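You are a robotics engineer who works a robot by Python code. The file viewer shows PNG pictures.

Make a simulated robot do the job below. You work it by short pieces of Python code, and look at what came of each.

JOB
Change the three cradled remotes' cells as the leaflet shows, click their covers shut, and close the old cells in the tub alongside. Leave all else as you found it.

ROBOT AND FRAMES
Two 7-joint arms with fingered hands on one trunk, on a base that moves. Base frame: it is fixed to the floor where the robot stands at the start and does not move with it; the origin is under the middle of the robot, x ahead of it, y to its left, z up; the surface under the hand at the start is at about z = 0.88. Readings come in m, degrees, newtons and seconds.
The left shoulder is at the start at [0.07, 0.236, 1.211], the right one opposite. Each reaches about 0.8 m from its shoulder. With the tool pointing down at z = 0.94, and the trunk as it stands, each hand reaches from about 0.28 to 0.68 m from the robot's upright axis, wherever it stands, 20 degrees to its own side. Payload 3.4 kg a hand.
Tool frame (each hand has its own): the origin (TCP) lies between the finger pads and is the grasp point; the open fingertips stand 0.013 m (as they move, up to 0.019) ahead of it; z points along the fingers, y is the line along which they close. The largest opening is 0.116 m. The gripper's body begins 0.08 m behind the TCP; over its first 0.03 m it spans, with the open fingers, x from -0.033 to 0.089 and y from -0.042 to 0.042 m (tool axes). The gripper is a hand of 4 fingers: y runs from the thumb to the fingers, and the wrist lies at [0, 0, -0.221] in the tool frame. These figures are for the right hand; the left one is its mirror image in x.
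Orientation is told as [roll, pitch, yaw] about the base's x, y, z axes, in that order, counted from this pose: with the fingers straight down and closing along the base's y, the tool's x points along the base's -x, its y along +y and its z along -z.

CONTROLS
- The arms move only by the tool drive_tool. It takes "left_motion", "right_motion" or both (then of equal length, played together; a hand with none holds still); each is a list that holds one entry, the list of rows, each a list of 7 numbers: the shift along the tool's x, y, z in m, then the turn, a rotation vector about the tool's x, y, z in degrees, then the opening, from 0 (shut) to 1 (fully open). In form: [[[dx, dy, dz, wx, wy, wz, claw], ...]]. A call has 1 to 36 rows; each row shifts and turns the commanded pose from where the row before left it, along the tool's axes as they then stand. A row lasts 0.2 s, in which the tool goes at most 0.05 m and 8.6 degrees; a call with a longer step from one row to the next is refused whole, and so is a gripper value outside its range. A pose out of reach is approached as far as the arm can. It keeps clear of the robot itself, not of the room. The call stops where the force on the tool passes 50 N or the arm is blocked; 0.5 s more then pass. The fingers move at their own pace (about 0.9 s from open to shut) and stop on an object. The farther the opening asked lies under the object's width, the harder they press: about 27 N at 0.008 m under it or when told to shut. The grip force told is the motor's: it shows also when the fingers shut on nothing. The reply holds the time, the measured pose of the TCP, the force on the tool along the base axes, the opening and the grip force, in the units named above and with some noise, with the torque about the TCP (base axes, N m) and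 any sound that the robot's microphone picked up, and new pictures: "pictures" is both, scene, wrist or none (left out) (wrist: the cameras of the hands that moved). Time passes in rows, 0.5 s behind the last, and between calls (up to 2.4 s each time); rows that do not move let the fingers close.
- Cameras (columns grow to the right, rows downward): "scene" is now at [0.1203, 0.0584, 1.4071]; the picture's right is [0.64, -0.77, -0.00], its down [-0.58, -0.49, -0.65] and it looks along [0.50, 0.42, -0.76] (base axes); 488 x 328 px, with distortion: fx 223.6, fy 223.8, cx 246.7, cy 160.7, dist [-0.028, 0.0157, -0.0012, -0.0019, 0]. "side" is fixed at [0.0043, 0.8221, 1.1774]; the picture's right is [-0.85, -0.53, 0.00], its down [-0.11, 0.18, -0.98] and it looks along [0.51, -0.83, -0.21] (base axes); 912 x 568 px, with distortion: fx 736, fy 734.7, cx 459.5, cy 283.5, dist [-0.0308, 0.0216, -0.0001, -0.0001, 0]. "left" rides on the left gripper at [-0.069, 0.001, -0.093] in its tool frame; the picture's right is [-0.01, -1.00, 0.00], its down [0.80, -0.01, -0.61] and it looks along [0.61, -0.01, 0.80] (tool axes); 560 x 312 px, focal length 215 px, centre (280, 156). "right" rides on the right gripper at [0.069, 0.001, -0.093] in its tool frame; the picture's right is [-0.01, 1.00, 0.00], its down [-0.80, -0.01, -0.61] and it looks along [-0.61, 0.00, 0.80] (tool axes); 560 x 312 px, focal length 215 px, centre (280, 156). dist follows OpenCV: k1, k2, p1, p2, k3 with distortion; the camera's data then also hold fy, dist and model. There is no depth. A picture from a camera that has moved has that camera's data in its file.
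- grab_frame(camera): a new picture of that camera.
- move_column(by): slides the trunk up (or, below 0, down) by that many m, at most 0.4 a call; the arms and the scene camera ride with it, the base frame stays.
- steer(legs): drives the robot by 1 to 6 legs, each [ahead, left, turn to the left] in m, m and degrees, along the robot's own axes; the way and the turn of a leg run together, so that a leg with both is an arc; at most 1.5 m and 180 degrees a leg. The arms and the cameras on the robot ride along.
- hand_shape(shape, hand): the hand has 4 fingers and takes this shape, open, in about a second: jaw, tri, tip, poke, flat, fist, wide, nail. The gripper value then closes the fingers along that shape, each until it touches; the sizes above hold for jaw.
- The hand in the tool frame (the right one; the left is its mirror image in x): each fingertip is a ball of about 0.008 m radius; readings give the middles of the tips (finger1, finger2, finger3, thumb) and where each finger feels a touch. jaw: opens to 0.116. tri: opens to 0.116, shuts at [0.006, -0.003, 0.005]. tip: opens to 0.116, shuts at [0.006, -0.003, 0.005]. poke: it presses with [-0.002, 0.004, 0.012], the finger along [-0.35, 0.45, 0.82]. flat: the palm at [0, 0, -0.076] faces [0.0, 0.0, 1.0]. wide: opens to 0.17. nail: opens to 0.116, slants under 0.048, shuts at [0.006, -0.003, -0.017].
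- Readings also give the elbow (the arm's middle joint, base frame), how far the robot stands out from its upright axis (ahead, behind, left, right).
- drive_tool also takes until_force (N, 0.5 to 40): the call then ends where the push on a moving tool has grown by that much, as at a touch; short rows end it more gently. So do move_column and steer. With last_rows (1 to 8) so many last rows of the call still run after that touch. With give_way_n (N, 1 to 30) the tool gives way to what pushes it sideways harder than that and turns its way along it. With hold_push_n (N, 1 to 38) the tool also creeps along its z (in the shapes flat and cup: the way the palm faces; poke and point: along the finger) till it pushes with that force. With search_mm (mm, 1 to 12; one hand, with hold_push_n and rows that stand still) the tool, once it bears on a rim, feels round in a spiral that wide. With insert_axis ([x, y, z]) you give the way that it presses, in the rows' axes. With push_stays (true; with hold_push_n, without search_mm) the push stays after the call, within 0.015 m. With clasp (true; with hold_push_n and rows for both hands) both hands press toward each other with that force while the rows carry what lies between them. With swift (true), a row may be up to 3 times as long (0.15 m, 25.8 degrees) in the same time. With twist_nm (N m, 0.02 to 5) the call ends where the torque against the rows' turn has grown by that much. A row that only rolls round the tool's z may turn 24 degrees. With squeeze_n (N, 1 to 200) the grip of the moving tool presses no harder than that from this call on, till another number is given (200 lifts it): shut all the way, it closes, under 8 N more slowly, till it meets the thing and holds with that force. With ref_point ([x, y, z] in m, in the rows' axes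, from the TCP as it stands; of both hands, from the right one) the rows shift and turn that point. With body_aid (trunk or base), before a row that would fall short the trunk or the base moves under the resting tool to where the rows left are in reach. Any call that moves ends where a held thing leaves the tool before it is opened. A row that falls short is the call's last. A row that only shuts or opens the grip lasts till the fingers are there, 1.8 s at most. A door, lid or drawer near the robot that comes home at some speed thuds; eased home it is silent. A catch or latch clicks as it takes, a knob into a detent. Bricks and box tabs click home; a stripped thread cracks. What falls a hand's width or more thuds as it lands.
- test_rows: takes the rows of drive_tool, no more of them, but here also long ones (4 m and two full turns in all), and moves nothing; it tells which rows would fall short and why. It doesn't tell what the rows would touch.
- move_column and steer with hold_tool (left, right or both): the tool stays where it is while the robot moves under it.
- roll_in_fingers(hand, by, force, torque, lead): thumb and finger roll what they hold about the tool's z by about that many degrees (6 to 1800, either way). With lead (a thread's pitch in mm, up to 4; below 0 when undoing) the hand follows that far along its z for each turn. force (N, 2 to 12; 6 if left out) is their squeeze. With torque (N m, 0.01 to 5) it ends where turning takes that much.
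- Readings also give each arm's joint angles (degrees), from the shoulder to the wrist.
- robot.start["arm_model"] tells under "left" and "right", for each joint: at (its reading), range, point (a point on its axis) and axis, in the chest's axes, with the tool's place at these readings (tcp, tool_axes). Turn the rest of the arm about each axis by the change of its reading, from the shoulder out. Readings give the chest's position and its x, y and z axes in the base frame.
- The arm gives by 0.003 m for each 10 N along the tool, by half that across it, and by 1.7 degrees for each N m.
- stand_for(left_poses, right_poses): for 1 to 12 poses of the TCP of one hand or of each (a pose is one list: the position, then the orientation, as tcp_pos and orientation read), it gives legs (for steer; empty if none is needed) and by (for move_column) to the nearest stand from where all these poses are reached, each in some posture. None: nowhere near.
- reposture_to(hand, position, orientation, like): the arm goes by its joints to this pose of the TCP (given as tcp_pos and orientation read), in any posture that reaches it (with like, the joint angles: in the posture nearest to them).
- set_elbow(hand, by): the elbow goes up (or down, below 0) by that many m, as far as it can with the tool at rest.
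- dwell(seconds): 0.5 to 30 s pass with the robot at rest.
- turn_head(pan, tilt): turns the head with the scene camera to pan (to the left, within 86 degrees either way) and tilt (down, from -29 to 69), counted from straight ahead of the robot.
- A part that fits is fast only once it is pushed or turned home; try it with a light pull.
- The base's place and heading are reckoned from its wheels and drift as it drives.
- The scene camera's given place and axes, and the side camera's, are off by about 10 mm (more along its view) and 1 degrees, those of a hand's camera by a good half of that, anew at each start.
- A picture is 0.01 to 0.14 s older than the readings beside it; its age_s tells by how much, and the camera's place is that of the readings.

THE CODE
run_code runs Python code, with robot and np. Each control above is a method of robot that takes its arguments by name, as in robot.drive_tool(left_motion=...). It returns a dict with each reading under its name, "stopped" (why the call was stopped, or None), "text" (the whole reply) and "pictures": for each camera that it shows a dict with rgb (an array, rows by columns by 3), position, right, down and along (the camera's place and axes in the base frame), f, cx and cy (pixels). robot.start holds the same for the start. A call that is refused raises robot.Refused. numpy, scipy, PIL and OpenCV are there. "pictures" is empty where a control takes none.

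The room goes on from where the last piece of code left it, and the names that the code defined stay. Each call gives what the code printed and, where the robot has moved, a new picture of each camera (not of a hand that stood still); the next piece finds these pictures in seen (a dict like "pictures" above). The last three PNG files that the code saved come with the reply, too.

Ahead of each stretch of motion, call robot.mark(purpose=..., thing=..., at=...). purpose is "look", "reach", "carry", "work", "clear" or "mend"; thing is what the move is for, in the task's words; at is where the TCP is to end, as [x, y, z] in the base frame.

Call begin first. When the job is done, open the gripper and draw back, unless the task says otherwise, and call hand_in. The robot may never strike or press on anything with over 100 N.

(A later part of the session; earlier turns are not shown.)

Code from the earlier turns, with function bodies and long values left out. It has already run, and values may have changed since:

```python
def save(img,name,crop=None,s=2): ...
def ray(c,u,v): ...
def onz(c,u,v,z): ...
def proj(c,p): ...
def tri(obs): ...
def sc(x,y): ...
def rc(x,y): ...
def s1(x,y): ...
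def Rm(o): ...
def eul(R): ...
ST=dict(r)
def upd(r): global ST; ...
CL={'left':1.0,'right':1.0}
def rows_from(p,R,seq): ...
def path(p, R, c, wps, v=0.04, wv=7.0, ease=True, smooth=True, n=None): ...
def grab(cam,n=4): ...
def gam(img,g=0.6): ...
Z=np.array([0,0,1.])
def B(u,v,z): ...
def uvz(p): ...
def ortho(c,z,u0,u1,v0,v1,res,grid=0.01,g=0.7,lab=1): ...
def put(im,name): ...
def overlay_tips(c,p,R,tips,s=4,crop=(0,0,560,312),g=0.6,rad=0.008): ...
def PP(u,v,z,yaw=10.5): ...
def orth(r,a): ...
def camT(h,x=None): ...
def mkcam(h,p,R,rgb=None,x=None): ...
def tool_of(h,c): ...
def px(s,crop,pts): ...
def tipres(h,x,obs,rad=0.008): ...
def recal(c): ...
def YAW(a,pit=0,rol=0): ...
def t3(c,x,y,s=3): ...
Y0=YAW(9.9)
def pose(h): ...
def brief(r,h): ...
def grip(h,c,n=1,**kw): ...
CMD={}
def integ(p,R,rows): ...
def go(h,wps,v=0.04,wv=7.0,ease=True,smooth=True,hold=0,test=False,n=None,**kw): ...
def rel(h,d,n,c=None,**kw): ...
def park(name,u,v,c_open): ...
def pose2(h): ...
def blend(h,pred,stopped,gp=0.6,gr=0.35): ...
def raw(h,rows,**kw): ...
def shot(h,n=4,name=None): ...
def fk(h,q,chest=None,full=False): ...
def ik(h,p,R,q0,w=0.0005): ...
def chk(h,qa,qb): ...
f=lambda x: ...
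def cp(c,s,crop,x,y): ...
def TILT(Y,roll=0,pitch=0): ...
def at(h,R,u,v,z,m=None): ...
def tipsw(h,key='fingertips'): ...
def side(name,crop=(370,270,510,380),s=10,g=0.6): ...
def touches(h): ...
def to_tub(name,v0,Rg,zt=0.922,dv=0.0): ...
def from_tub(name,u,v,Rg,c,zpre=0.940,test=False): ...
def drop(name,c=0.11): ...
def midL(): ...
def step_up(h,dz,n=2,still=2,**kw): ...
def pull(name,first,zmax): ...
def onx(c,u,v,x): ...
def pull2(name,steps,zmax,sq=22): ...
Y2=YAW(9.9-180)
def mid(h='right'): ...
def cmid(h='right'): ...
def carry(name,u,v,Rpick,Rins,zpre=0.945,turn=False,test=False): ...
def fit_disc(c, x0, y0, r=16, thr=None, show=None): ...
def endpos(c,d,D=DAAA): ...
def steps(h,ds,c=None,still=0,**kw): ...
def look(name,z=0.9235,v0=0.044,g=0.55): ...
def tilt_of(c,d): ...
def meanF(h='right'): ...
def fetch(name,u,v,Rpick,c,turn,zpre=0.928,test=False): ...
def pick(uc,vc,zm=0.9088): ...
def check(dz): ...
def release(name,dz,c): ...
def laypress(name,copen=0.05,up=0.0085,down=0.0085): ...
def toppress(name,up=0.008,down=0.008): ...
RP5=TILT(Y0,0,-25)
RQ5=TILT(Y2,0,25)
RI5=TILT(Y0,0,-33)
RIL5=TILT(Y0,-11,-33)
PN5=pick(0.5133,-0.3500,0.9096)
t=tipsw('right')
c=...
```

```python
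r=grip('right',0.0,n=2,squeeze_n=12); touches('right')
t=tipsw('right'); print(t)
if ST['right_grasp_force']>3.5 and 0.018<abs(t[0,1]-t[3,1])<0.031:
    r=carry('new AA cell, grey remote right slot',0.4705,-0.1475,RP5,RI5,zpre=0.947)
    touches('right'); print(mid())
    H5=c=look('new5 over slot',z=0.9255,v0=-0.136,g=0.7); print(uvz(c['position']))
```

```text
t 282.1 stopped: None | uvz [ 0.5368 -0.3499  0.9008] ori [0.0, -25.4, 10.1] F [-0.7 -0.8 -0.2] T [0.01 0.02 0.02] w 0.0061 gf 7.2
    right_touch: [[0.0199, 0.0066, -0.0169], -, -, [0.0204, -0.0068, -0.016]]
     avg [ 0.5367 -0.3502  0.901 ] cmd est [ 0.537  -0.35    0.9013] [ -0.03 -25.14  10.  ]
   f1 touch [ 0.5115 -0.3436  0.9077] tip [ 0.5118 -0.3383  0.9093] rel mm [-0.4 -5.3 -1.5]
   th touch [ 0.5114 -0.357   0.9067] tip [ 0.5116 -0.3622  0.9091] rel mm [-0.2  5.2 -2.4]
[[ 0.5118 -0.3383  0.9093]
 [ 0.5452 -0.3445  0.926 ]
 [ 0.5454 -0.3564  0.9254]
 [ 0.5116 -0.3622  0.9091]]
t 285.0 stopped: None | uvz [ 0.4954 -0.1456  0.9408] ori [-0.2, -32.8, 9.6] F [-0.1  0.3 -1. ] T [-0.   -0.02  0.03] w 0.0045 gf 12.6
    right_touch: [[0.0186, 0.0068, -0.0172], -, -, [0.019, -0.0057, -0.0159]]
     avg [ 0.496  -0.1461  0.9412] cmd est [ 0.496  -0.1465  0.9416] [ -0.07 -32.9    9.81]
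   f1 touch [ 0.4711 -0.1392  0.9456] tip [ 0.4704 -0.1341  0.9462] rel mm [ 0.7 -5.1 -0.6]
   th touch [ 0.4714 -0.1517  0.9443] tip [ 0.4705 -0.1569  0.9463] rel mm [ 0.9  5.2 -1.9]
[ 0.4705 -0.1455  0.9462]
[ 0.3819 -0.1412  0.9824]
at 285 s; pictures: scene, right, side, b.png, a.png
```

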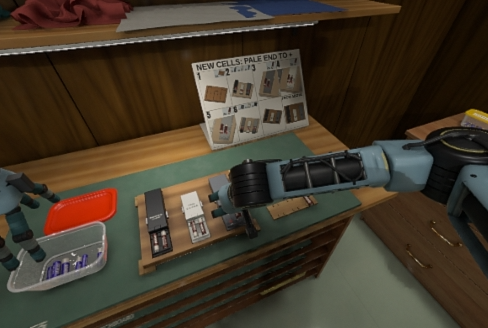

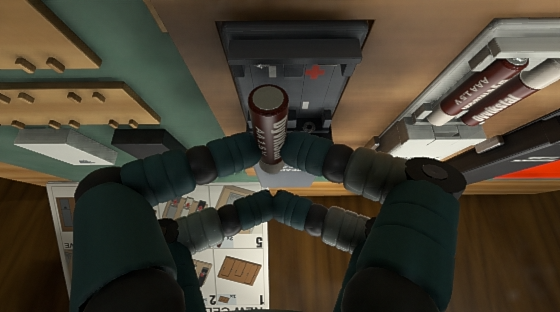

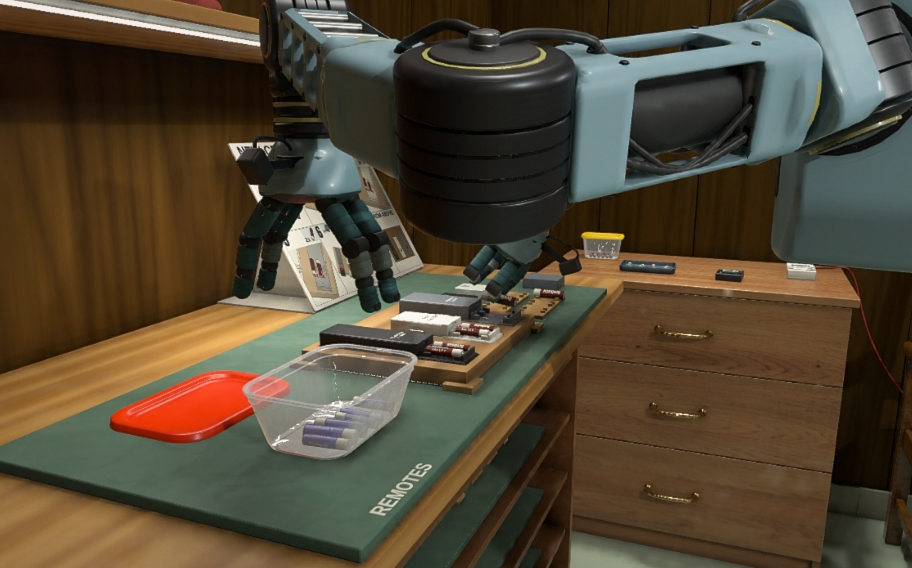

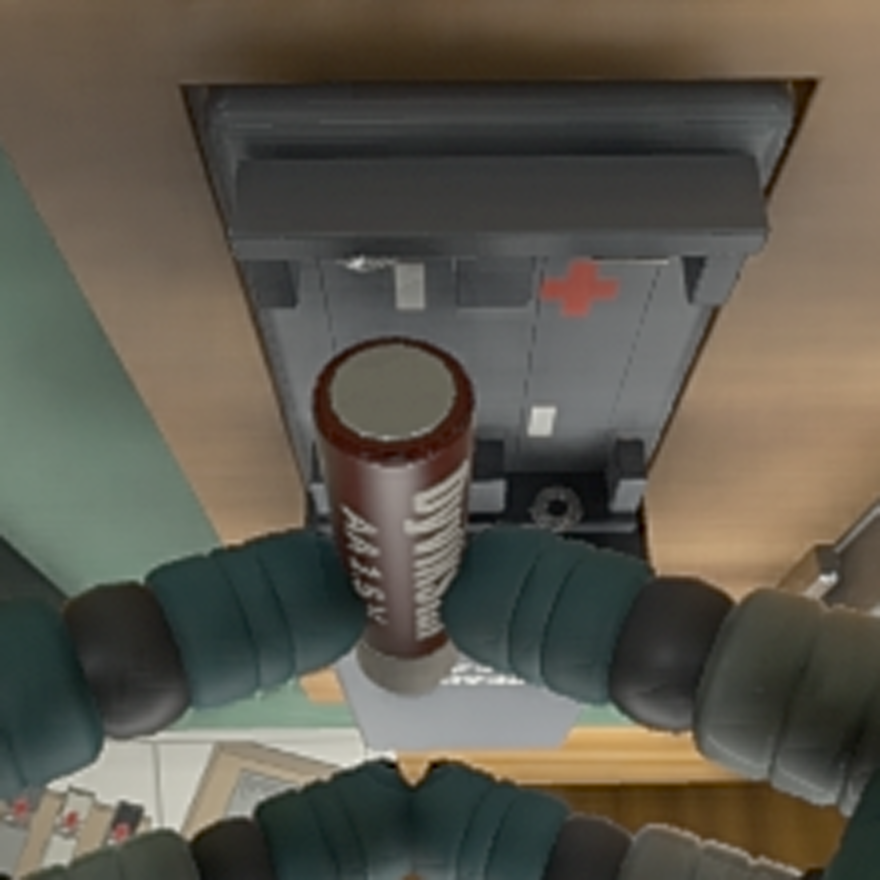

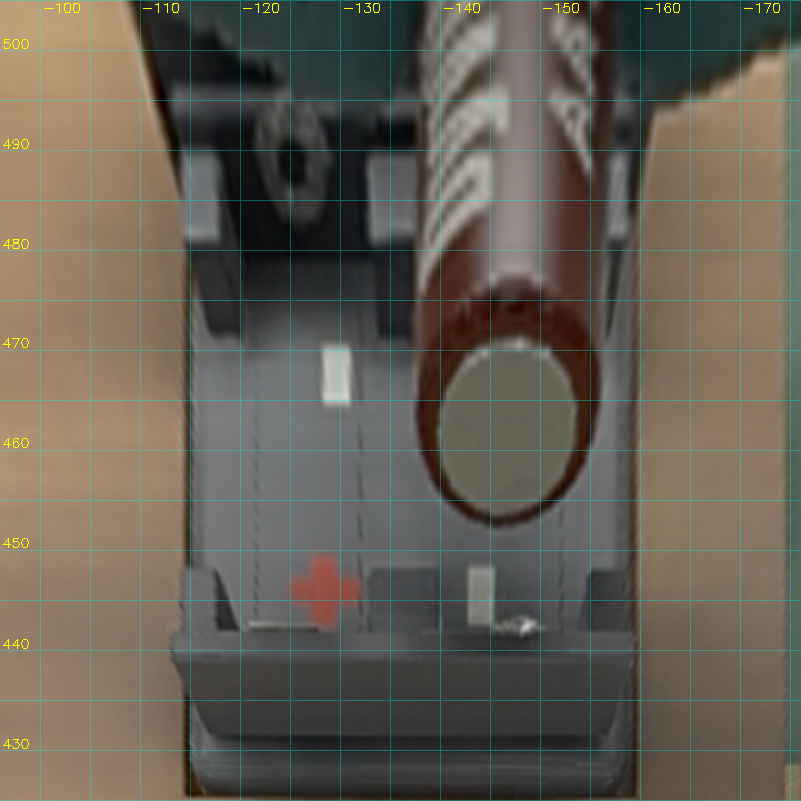

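```python
r=steps('right',[(0,-0.0016,-0.004),(-0.0005,0,-0.004),(-0.001,0,-0.0025),(-0.001,0,-0.002),(0,0,-0.002)])
touches('right'); print(mid())
c=look('new5 lowered',z=0.9255,v0=-0.136,g=0.7)
```

```text
t 286.5 stopped: None | uvz [ 0.4934 -0.1475  0.9277] ori [-0.1, -32.8, 9.6] F [4.  1.8 0.7] T [ 0.02  0.03 -0.04] w 0.0038 gf 11.3
    right_touch: [[0.0228, 0.0078, -0.0109], -, -, [0.0231, -0.0073, -0.0105]]
     avg [ 0.4933 -0.1479  0.928 ] cmd est [ 0.4935 -0.1481  0.9271] [ -0.07 -32.9    9.81]
   f1 touch [ 0.4683 -0.1399  0.9248] tip [ 0.4677 -0.1367  0.9335] rel mm [ 0.6 -3.2 -8.6]
   th touch [ 0.4682 -0.155   0.9244] tip [ 0.4677 -0.1577  0.9337] rel mm [ 0.4  2.7 -9.4]
[ 0.4677 -0.1472  0.9336]
at 286 s; pictures: scene, right, side, b.png, a.png
```

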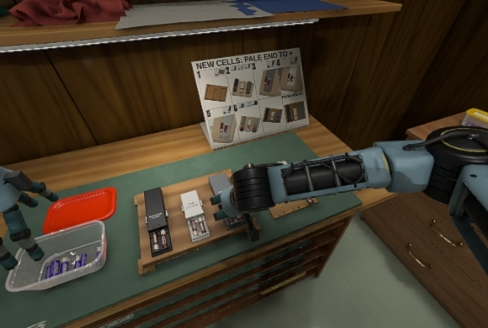

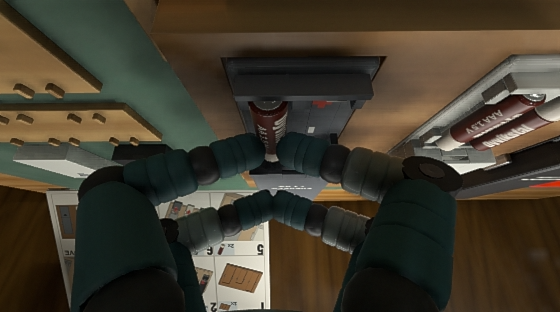

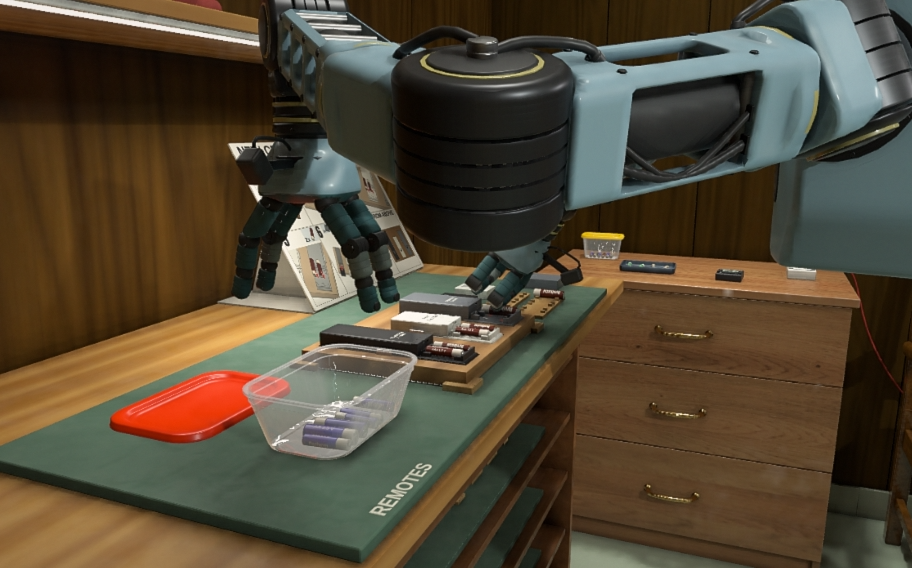

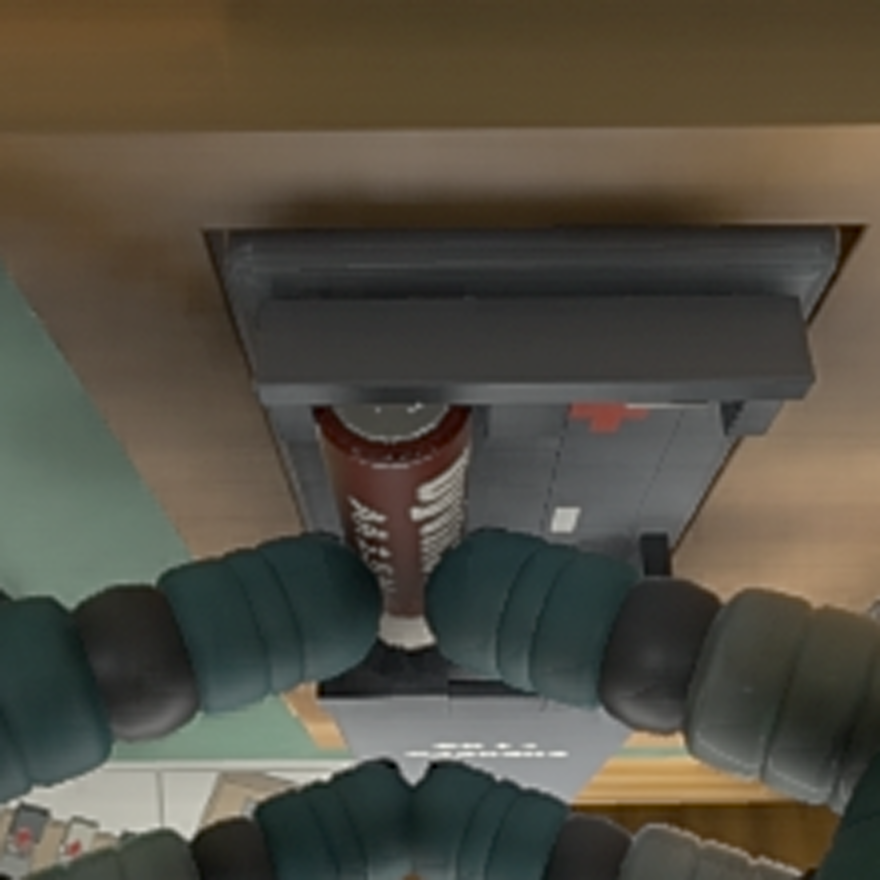

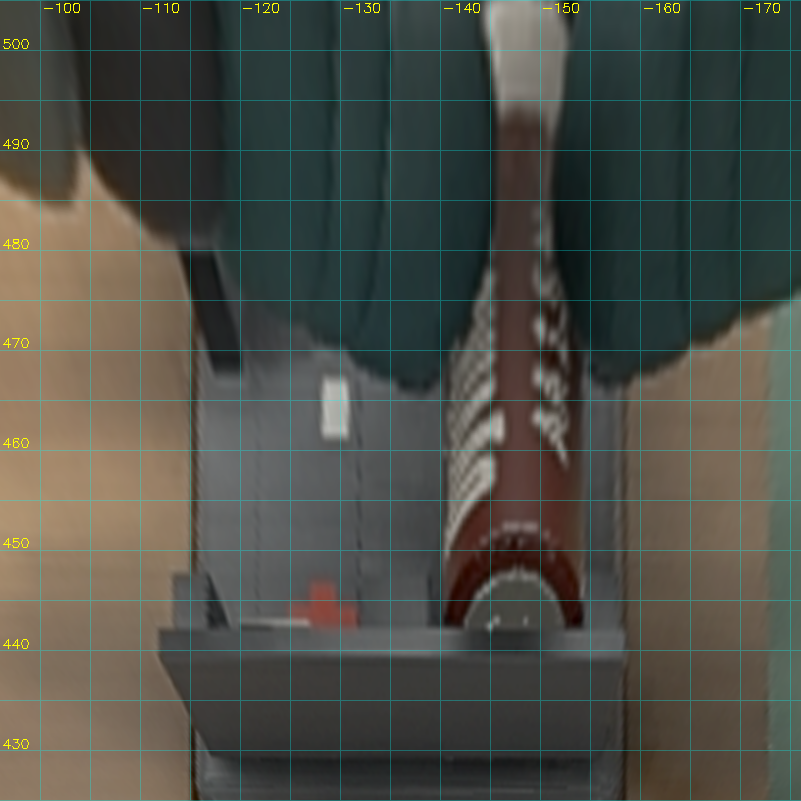

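```python
robot.mark(purpose='work',thing='new AA cell, grey remote right slot',at=(CMD['right'][0]-0.004*Z).tolist())
r=steps('right',[(0.0012,0.0007,-0.0008),(0.0004,0,-0.0014),(0,0,-0.0012)])
touches('right'); print(mid())
c=look('new5 pressed',z=0.9255,v0=-0.136,g=0.7)
```

```text
t 287.3 stopped: None | uvz [ 0.4943 -0.1472  0.9257] ori [-0.2, -32.7, 9.6] F [ 1.5 -1.6  8.9] T [-0.04  0.22  0.01] w 0.0045 gf 11.4
    right_touch: [[0.0229, 0.0067, -0.0111], -, -, [0.0226, -0.0066, -0.0115]]
    heard: snap
     avg [ 0.4946 -0.1478  0.9265] cmd est [ 0.4951 -0.1474  0.9237] [ -0.07 -32.9    9.81]
   f1 touch [ 0.4694 -0.1409  0.9235] tip [ 0.4687 -0.1377  0.9324] rel mm [ 0.7 -3.2 -8.9]
   th touch [ 0.4693 -0.1542  0.924 ] tip [ 0.469  -0.1576  0.9323] rel mm [ 0.3  3.4 -8.3]
[ 0.4688 -0.1477  0.9323]
at 287 s; pictures: scene, side, b.png, a.png
```

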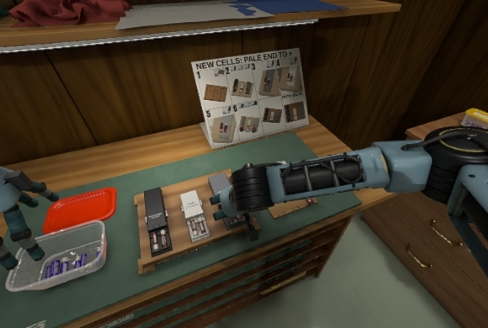

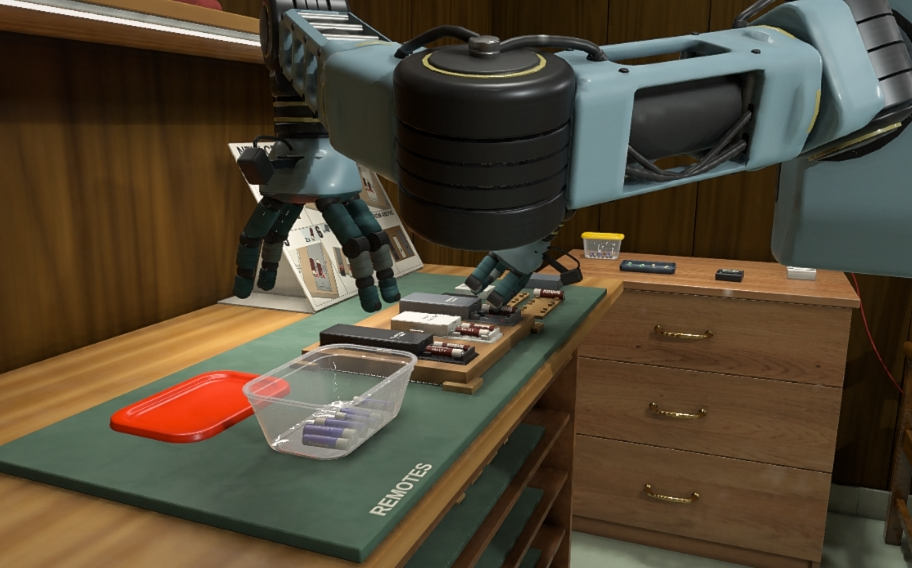

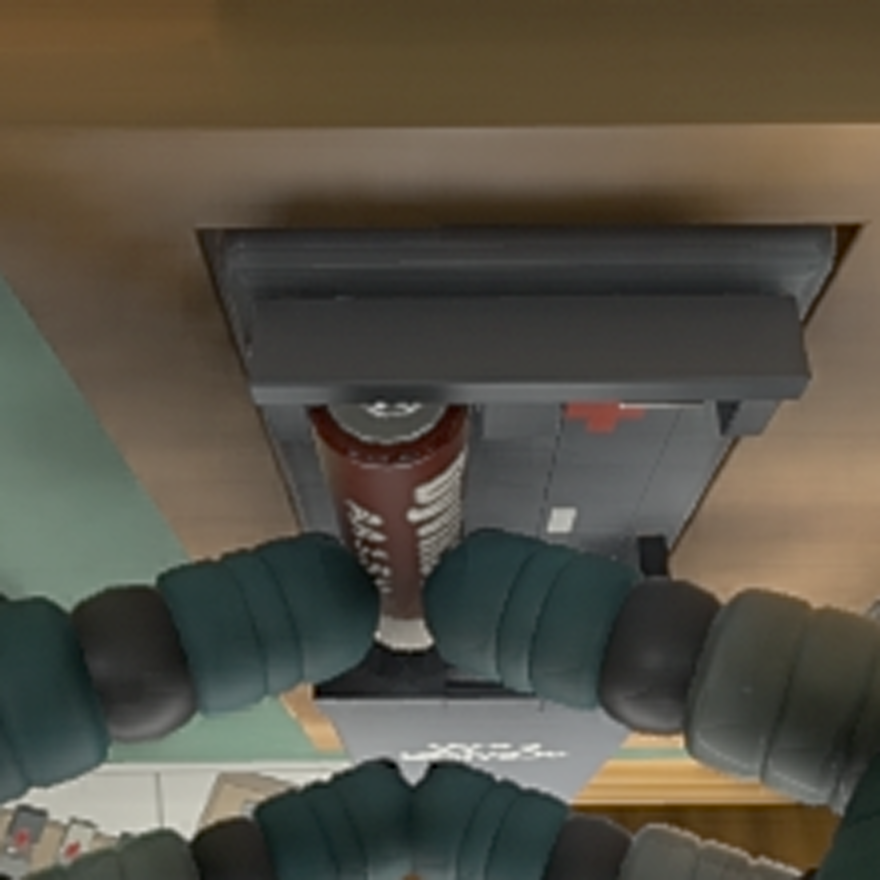

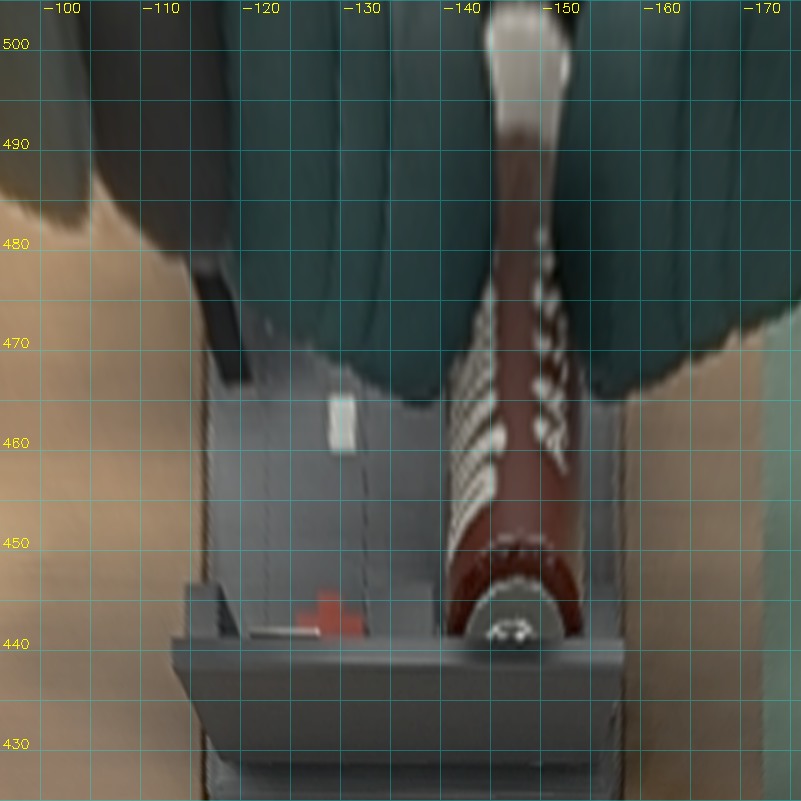

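```python
r=steps('right',[(0,-0.0003,0.0024),(0,0,0.0012)],still=2); print(meanF())
if 'pop' not in r['text']:
    robot.mark(purpose='clear',thing='new AA cell, grey remote right slot',at=(CMD['right'][0]+0.03*Z).tolist())
    r=grip('right',0.14)
if 'pop' not in r['text']:
    t=fetch('x',0.4485,-0.3515,RQ5,0.16,True,zpre=0.93,test=True)
    if 'every row' in t['text']:
        r=fetch('new AA cell for the grey remote, left slot',0.4485,-0.3515,RQ5,0.16,True,zpre=0.93)
        print(mid(),ST['right_joint angles'])
        N6=c=shot('right',4,'over new6'); save(gam(c,0.7),'b.png',None,2)
        put(ortho(c,0.9045,0.41,0.49,-0.39,-0.31,0.0001,0.005,0.7,2),'a.png')
```

```text
t 288.1 stopped: None | uvz [ 0.4948 -0.1469  0.9261] ori [-0.2, -32.7, 9.8] F [ 0.8 -1.1  0.9] T [-0.03  0.02  0.05] w 0.004 gf 12.5
    right_touch: [[0.0228, 0.0075, -0.0108], -, -, [0.0229, -0.0068, -0.0113]]
     avg [ 0.4951 -0.1474  0.927 ] cmd est [ 0.4951 -0.1476  0.9272] [ -0.09 -32.82   9.78]
[ 0.58 -1.67  1.34]
t 289.8 stopped: None | uvz [ 0.4942 -0.1469  0.9258] ori [-0.2, -32.8, 9.7] F [-0.6  0.5 -0.5] T [-0.02 -0.03 -0.01] w 0.0167 gf 0.0
     avg [ 0.4946 -0.1474  0.9266] cmd est [ 0.495  -0.1476  0.927 ] [ -0.09 -32.81   9.76]
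26 rows every row is in reach
right fingertips at the last pose, as now bent (base frame): [[0.506, -0.286, 0.93], [0.472, -0.292, 0.946], [0.466, -0.26, 0.945], [0.5, -0.254, 0.93]]
t 295.4 stopped: None | uvz [ 0.4232 -0.3536  0.923 ] ori [-0.1, -24.8, -170.0] F [-0.9  0.8 -0.1] T [ 0.04 -0.01  0.  ] w 0.0181 gf 0.1
     avg [ 0.4241 -0.354   0.9229] cmd est [ 0.424  -0.3532  0.9227] [  -0.02  -24.88 -170.06]
[ 0.4484 -0.3535  0.9308] [78.2, 39.9, -86.7, 70.7, 91.8, -105.9, 111.6]
at 295 s; pictures: scene, right, side, b.png, a.png
```

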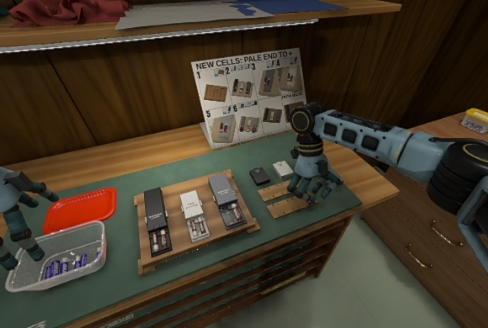

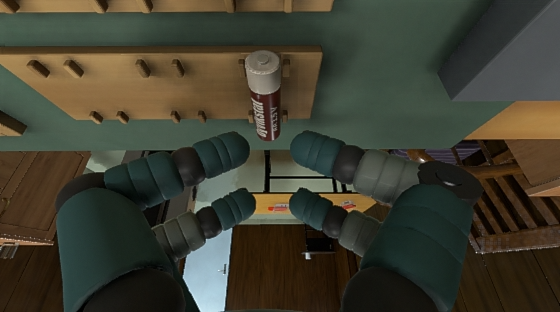

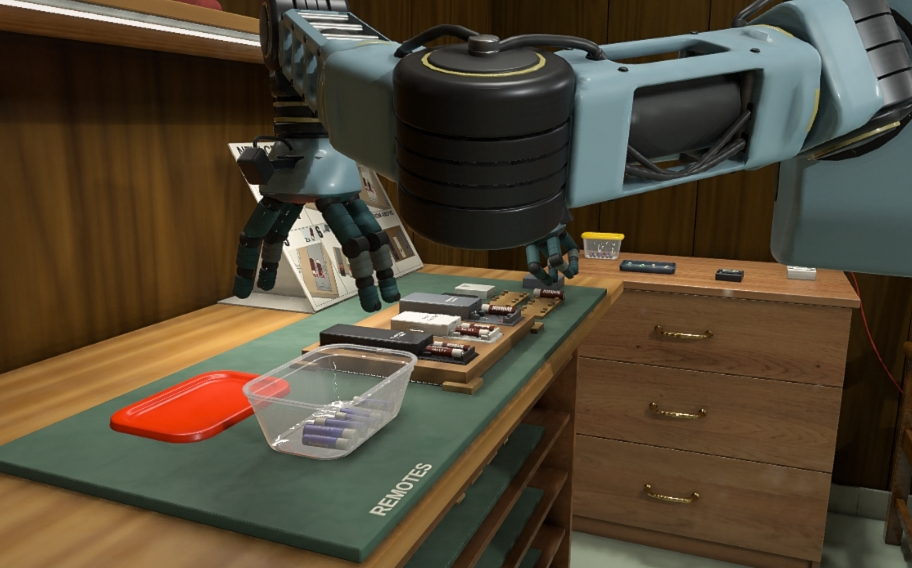

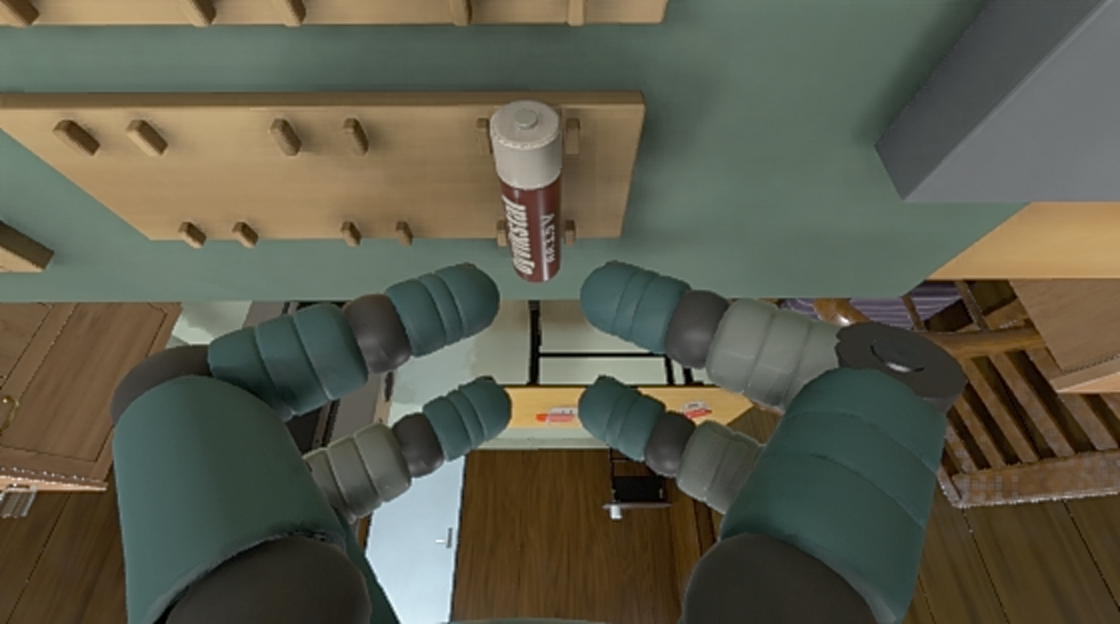

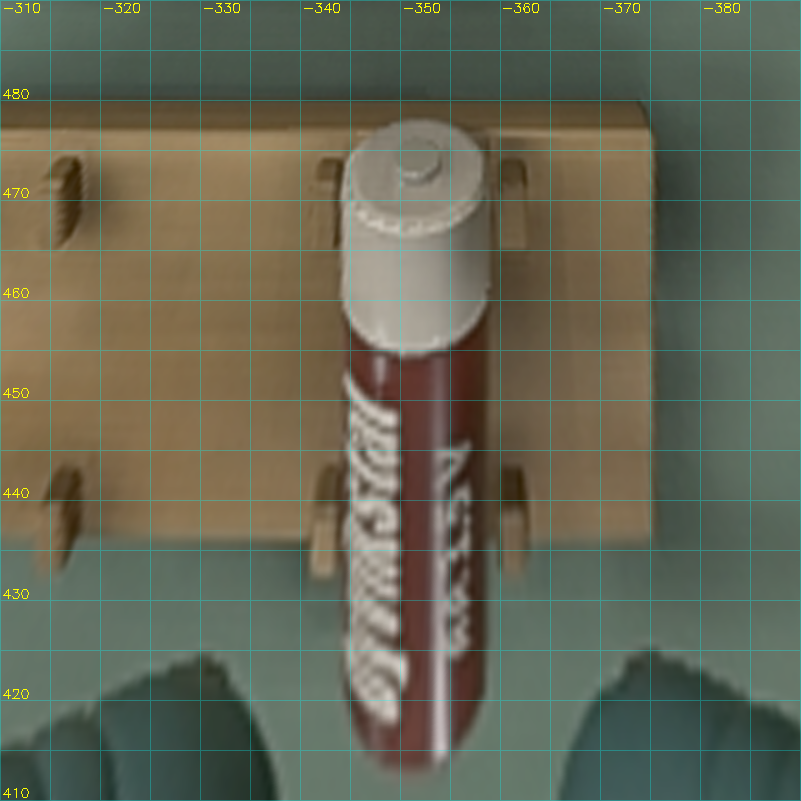

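```python
m=mid(); r=rel('right',(0.4484-m[0],-0.3522-m[1],0.9098-m[2]),3); print(mid())
r=grip('right',0.0,n=3,squeeze_n=12); touches('right'); print(mid())
PN6=shot('right',4,'pinched6')
put(ortho(PN6,0.9045,0.41,0.49,-0.39,-0.31,0.0001,0.005,0.7,2),'s.png')
t=tipsw('right'); print(t)
if ST['right_grasp_force']>3.5 and 0.018<abs(t[0,1]-t[3,1])<0.031:
    tt=carry('x',0.469,-0.1242,RQ5,RIL5,zpre=0.947,turn=True,test=True)
    if 'every row' in tt['text']:
        r=carry('new AA cell, grey remote left slot',0.469,-0.1242,RQ5,RIL5,zpre=0.947,turn=True)
        touches('right'); print(mid())
        H6=c=look('new6 over slot',z=0.9255,v0=-0.136,g=0.7); print(uvz(c['position']))
```

```text
t 296.4 stopped: None | uvz [ 0.4255 -0.3513  0.8999] ori [-0.1, -24.8, -169.9] F [ 0.1 -0.5 -0.2] T [0.   0.02 0.  ] w 0.0181 gf 0.1
     avg [ 0.4248 -0.3513  0.901 ] cmd est [ 0.4243 -0.3517  0.9014] [  -0.07  -24.82 -169.99]
[ 0.4492 -0.3507  0.9089]
t 297.9 stopped: None | uvz [ 0.4255 -0.3514  0.8999] ori [-0.1, -24.7, -169.9] F [ 0.1  0.3 -1.3] T [ 0.03  0.02 -0.01] w 0.0072 gf 6.3
    right_touch: [[0.0184, 0.0072, -0.0159], -, -, [0.0187, -0.0068, -0.0161]]
     avg [ 0.4248 -0.3514  0.9009] cmd est [ 0.4244 -0.3516  0.9013] [  -0.08  -24.81 -169.98]
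   f1 touch [ 0.4481 -0.3586  0.9077] tip [ 0.4499 -0.3637  0.9089] rel mm [-1.8  5.1 -1.3]
   th touch [ 0.4484 -0.3446  0.9078] tip [ 0.4497 -0.3385  0.91  ] rel mm [-1.2 -6.1 -2.2]
[ 0.4498 -0.3511  0.9095]
[[ 0.4499 -0.3637  0.9089]
 [ 0.415  -0.3572  0.926 ]
 [ 0.4149 -0.3458  0.9264]
 [ 0.4497 -0.3385  0.91  ]]
29 rows every row is in reach
right fingertips at the last pose, as now bent (base frame): [[0.481, -0.029, 0.944], [0.512, -0.026, 0.967], [0.514, -0.037, 0.969], [0.485, -0.054, 0.949]]
t 304.2 stopped: None | uvz [ 0.496  -0.1247  0.9411] ori [-13.2, -32.6, 17.0] F [-0.2 -0.2  0. ] T [-0.01  0.01  0.  ] w 0.0044 gf 12.7
    right_touch: [[0.0186, 0.0063, -0.016], -, -, [0.0198, -0.0074, -0.0169]]
     avg [ 0.4959 -0.125   0.9421] cmd est [ 0.4954 -0.125   0.9423] [-13.07 -32.4   16.94]
   f1 touch [ 0.4716 -0.1182  0.9441] tip [ 0.4705 -0.1134  0.9446] rel mm [ 1.1 -4.8 -0.5]
   th touch [ 0.47   -0.1316  0.9468] tip [ 0.4698 -0.1355  0.9487] rel mm [ 0.2  3.9 -2. ]
[ 0.4702 -0.1244  0.9467]
[ 0.3814 -0.1131  0.9807]
at 304 s; pictures: scene, right, side, s.png, b.png, a.png
```

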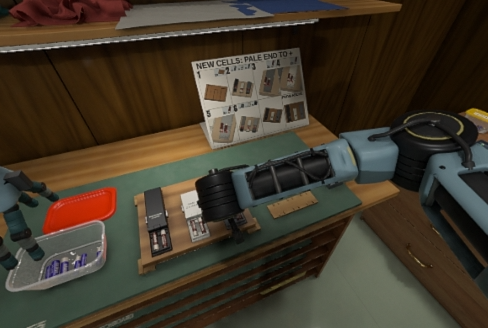

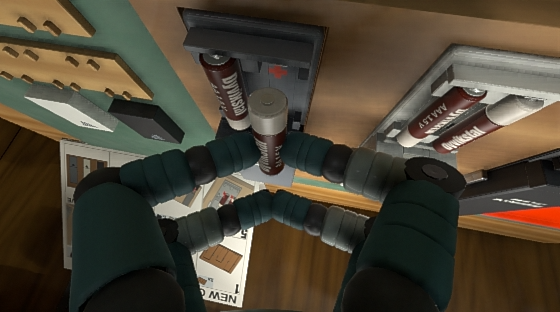

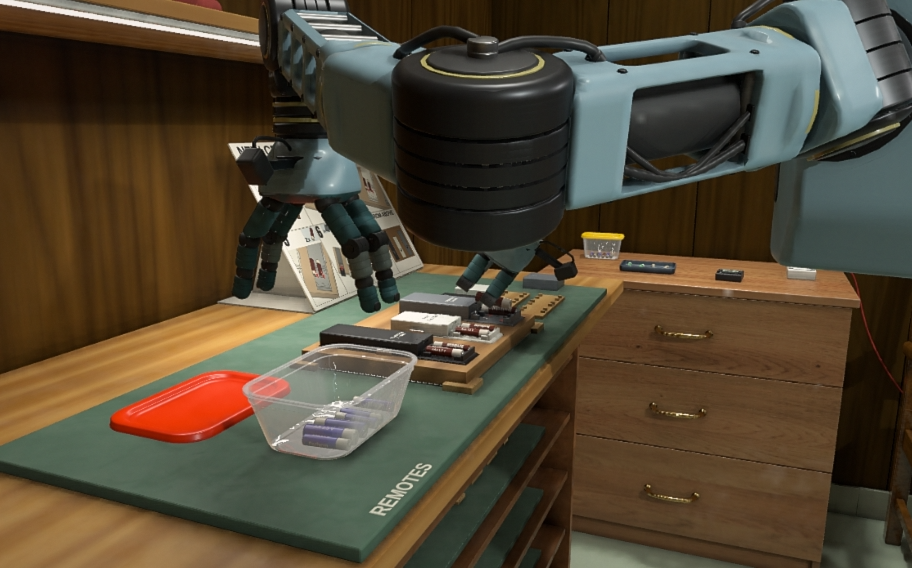

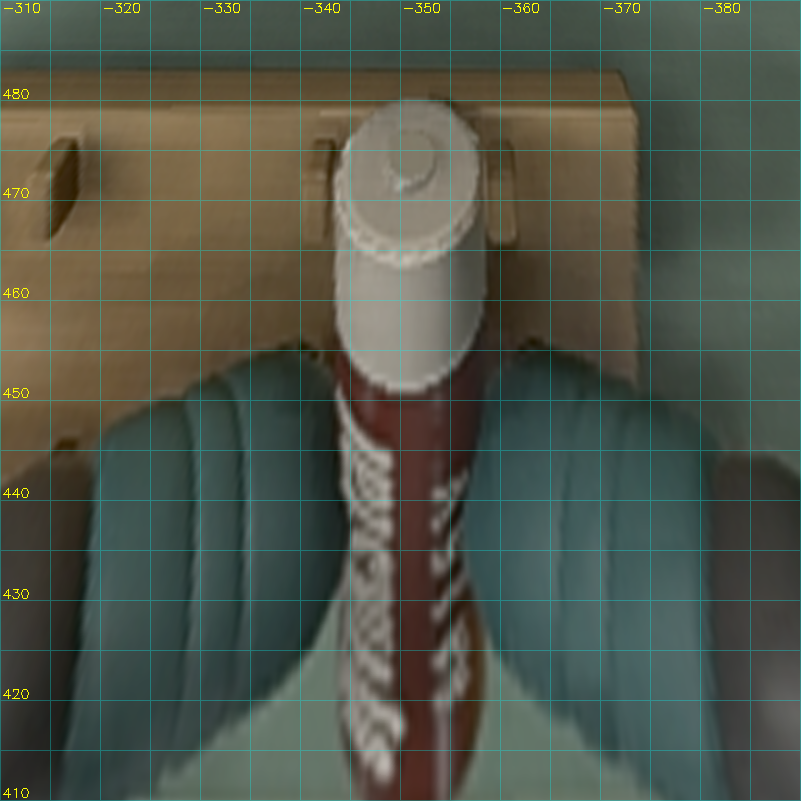

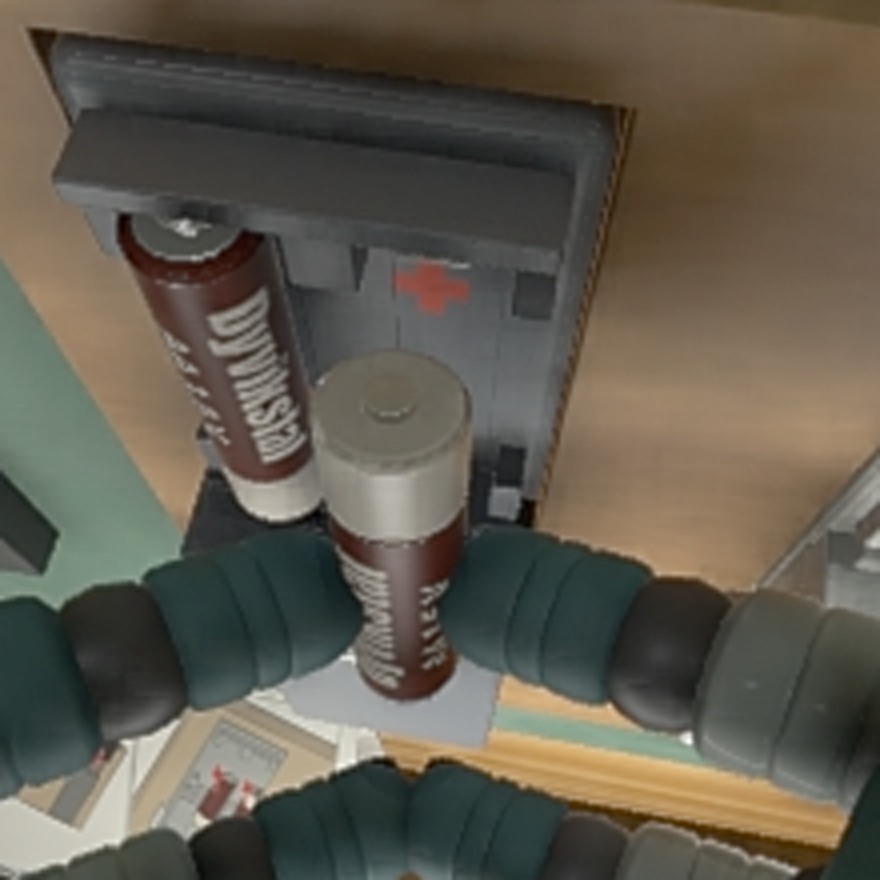

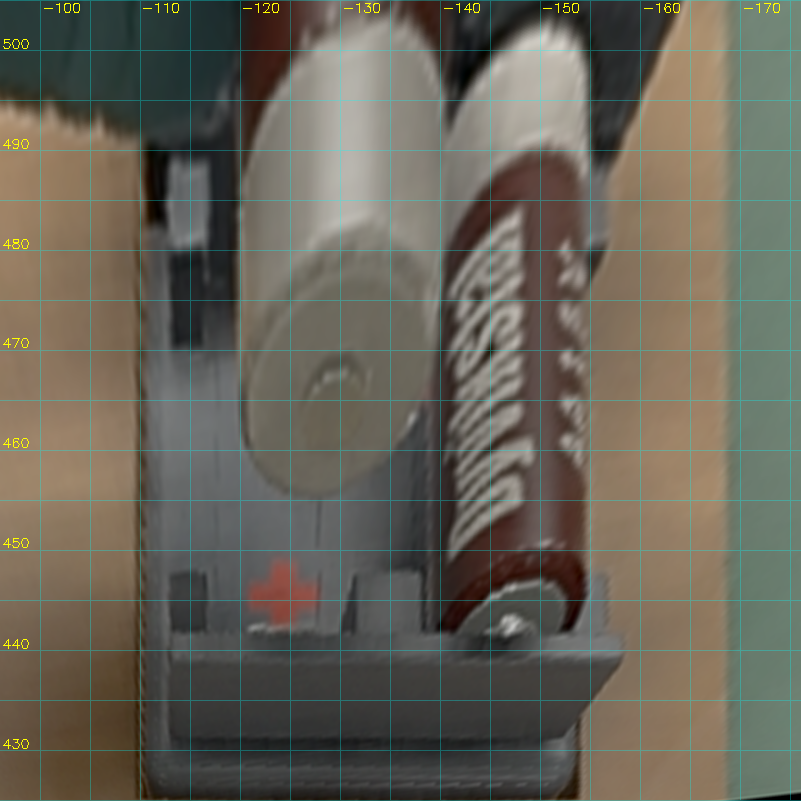

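```python
r=steps('right',[(0,0.0015,-0.004),(0,0,-0.004),(-0.0008,0,-0.0025),(-0.0008,0,-0.002),(0,0,-0.002)])
touches('right'); print(mid())
c=look('new6 lowered',z=0.9255,v0=-0.136,g=0.7)
```

```text
t 305.5 stopped: None | uvz [ 0.4935 -0.1221  0.9279] ori [-13.1, -32.4, 17.0] F [ 2.2 -1.1  1.7] T [0.05 0.06 0.  ] w 0.0044 gf 12.1
    right_touch: [[0.0199, 0.0064, -0.0161], -, -, [0.0191, -0.0072, -0.0154]]
     avg [ 0.4934 -0.1224  0.9288] cmd est [ 0.4938 -0.1235  0.9278] [-13.07 -32.4   16.94]
   f1 touch [ 0.4679 -0.1156  0.9301] tip [ 0.468  -0.1108  0.9313] rel mm [-0.1 -4.8 -1.2]
   th touch [ 0.469  -0.129   0.9326] tip [ 0.4674 -0.1329  0.9354] rel mm [ 1.6  3.9 -2.9]
[ 0.4677 -0.1219  0.9334]
at 306 s; pictures: scene, right, side, b.png, a.png
```

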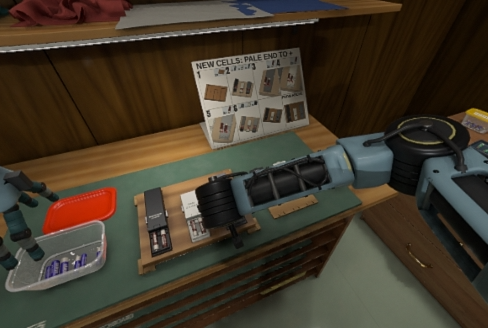

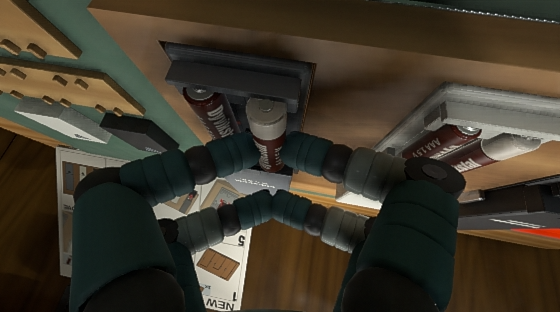

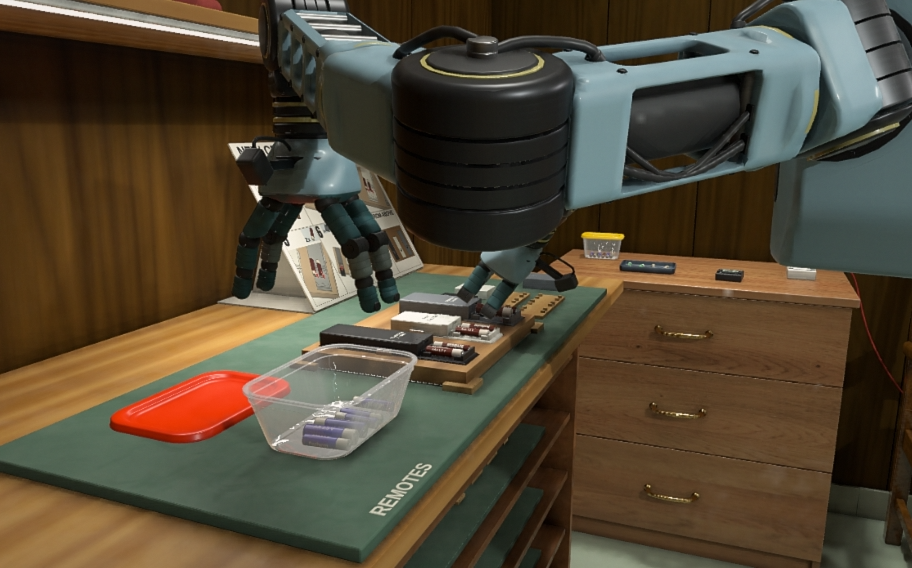

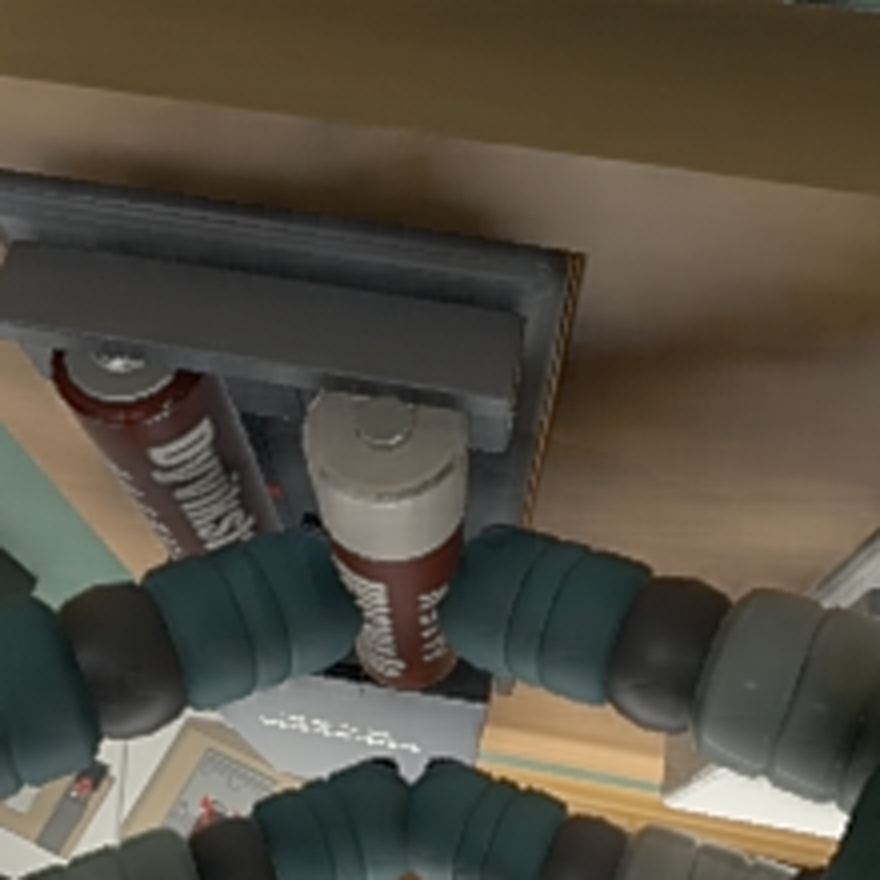

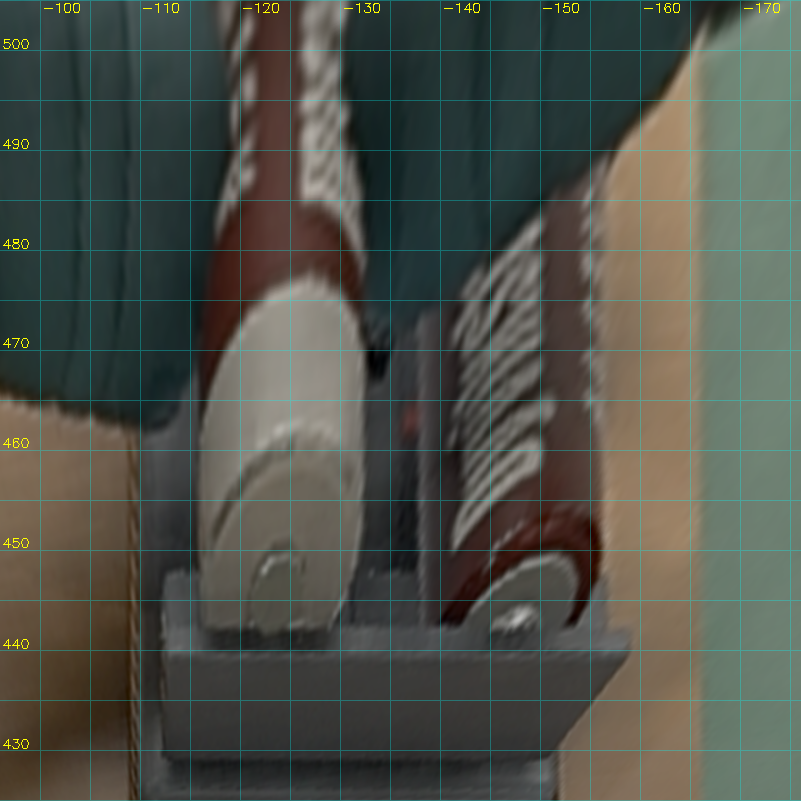

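```python
r=steps('right',[(0.0019,-0.0015,0),(0,0,-0.0015),(0,0,-0.0015)])
touches('right'); print(mid())
c=look('new6 lowered 2',z=0.9255,v0=-0.136,g=0.7)
```

```text
t 306.7 stopped: None | uvz [ 0.4948 -0.1236  0.9241] ori [-13.1, -32.2, 17.0] F [ 0.5 -0.2  0.9] T [ 0.02  0.06 -0.01] w 0.0044 gf 11.2
    right_touch: [[0.0191, 0.0064, -0.0166], -, -, [0.02, -0.0063, -0.017]]
     avg [ 0.4952 -0.1238  0.9251] cmd est [ 0.4955 -0.1245  0.9249] [-13.06 -32.33  16.94]
   f1 touch [ 0.4701 -0.1168  0.9274] tip [ 0.4698 -0.1122  0.9278] rel mm [ 0.3 -4.7 -0.3]
   th touch [ 0.4691 -0.1293  0.9297] tip [ 0.4692 -0.1343  0.9319] rel mm [-0.   5.  -2.2]
[ 0.4695 -0.1232  0.9298]
at 307 s; pictures: scene, side, b.png, a.png
```

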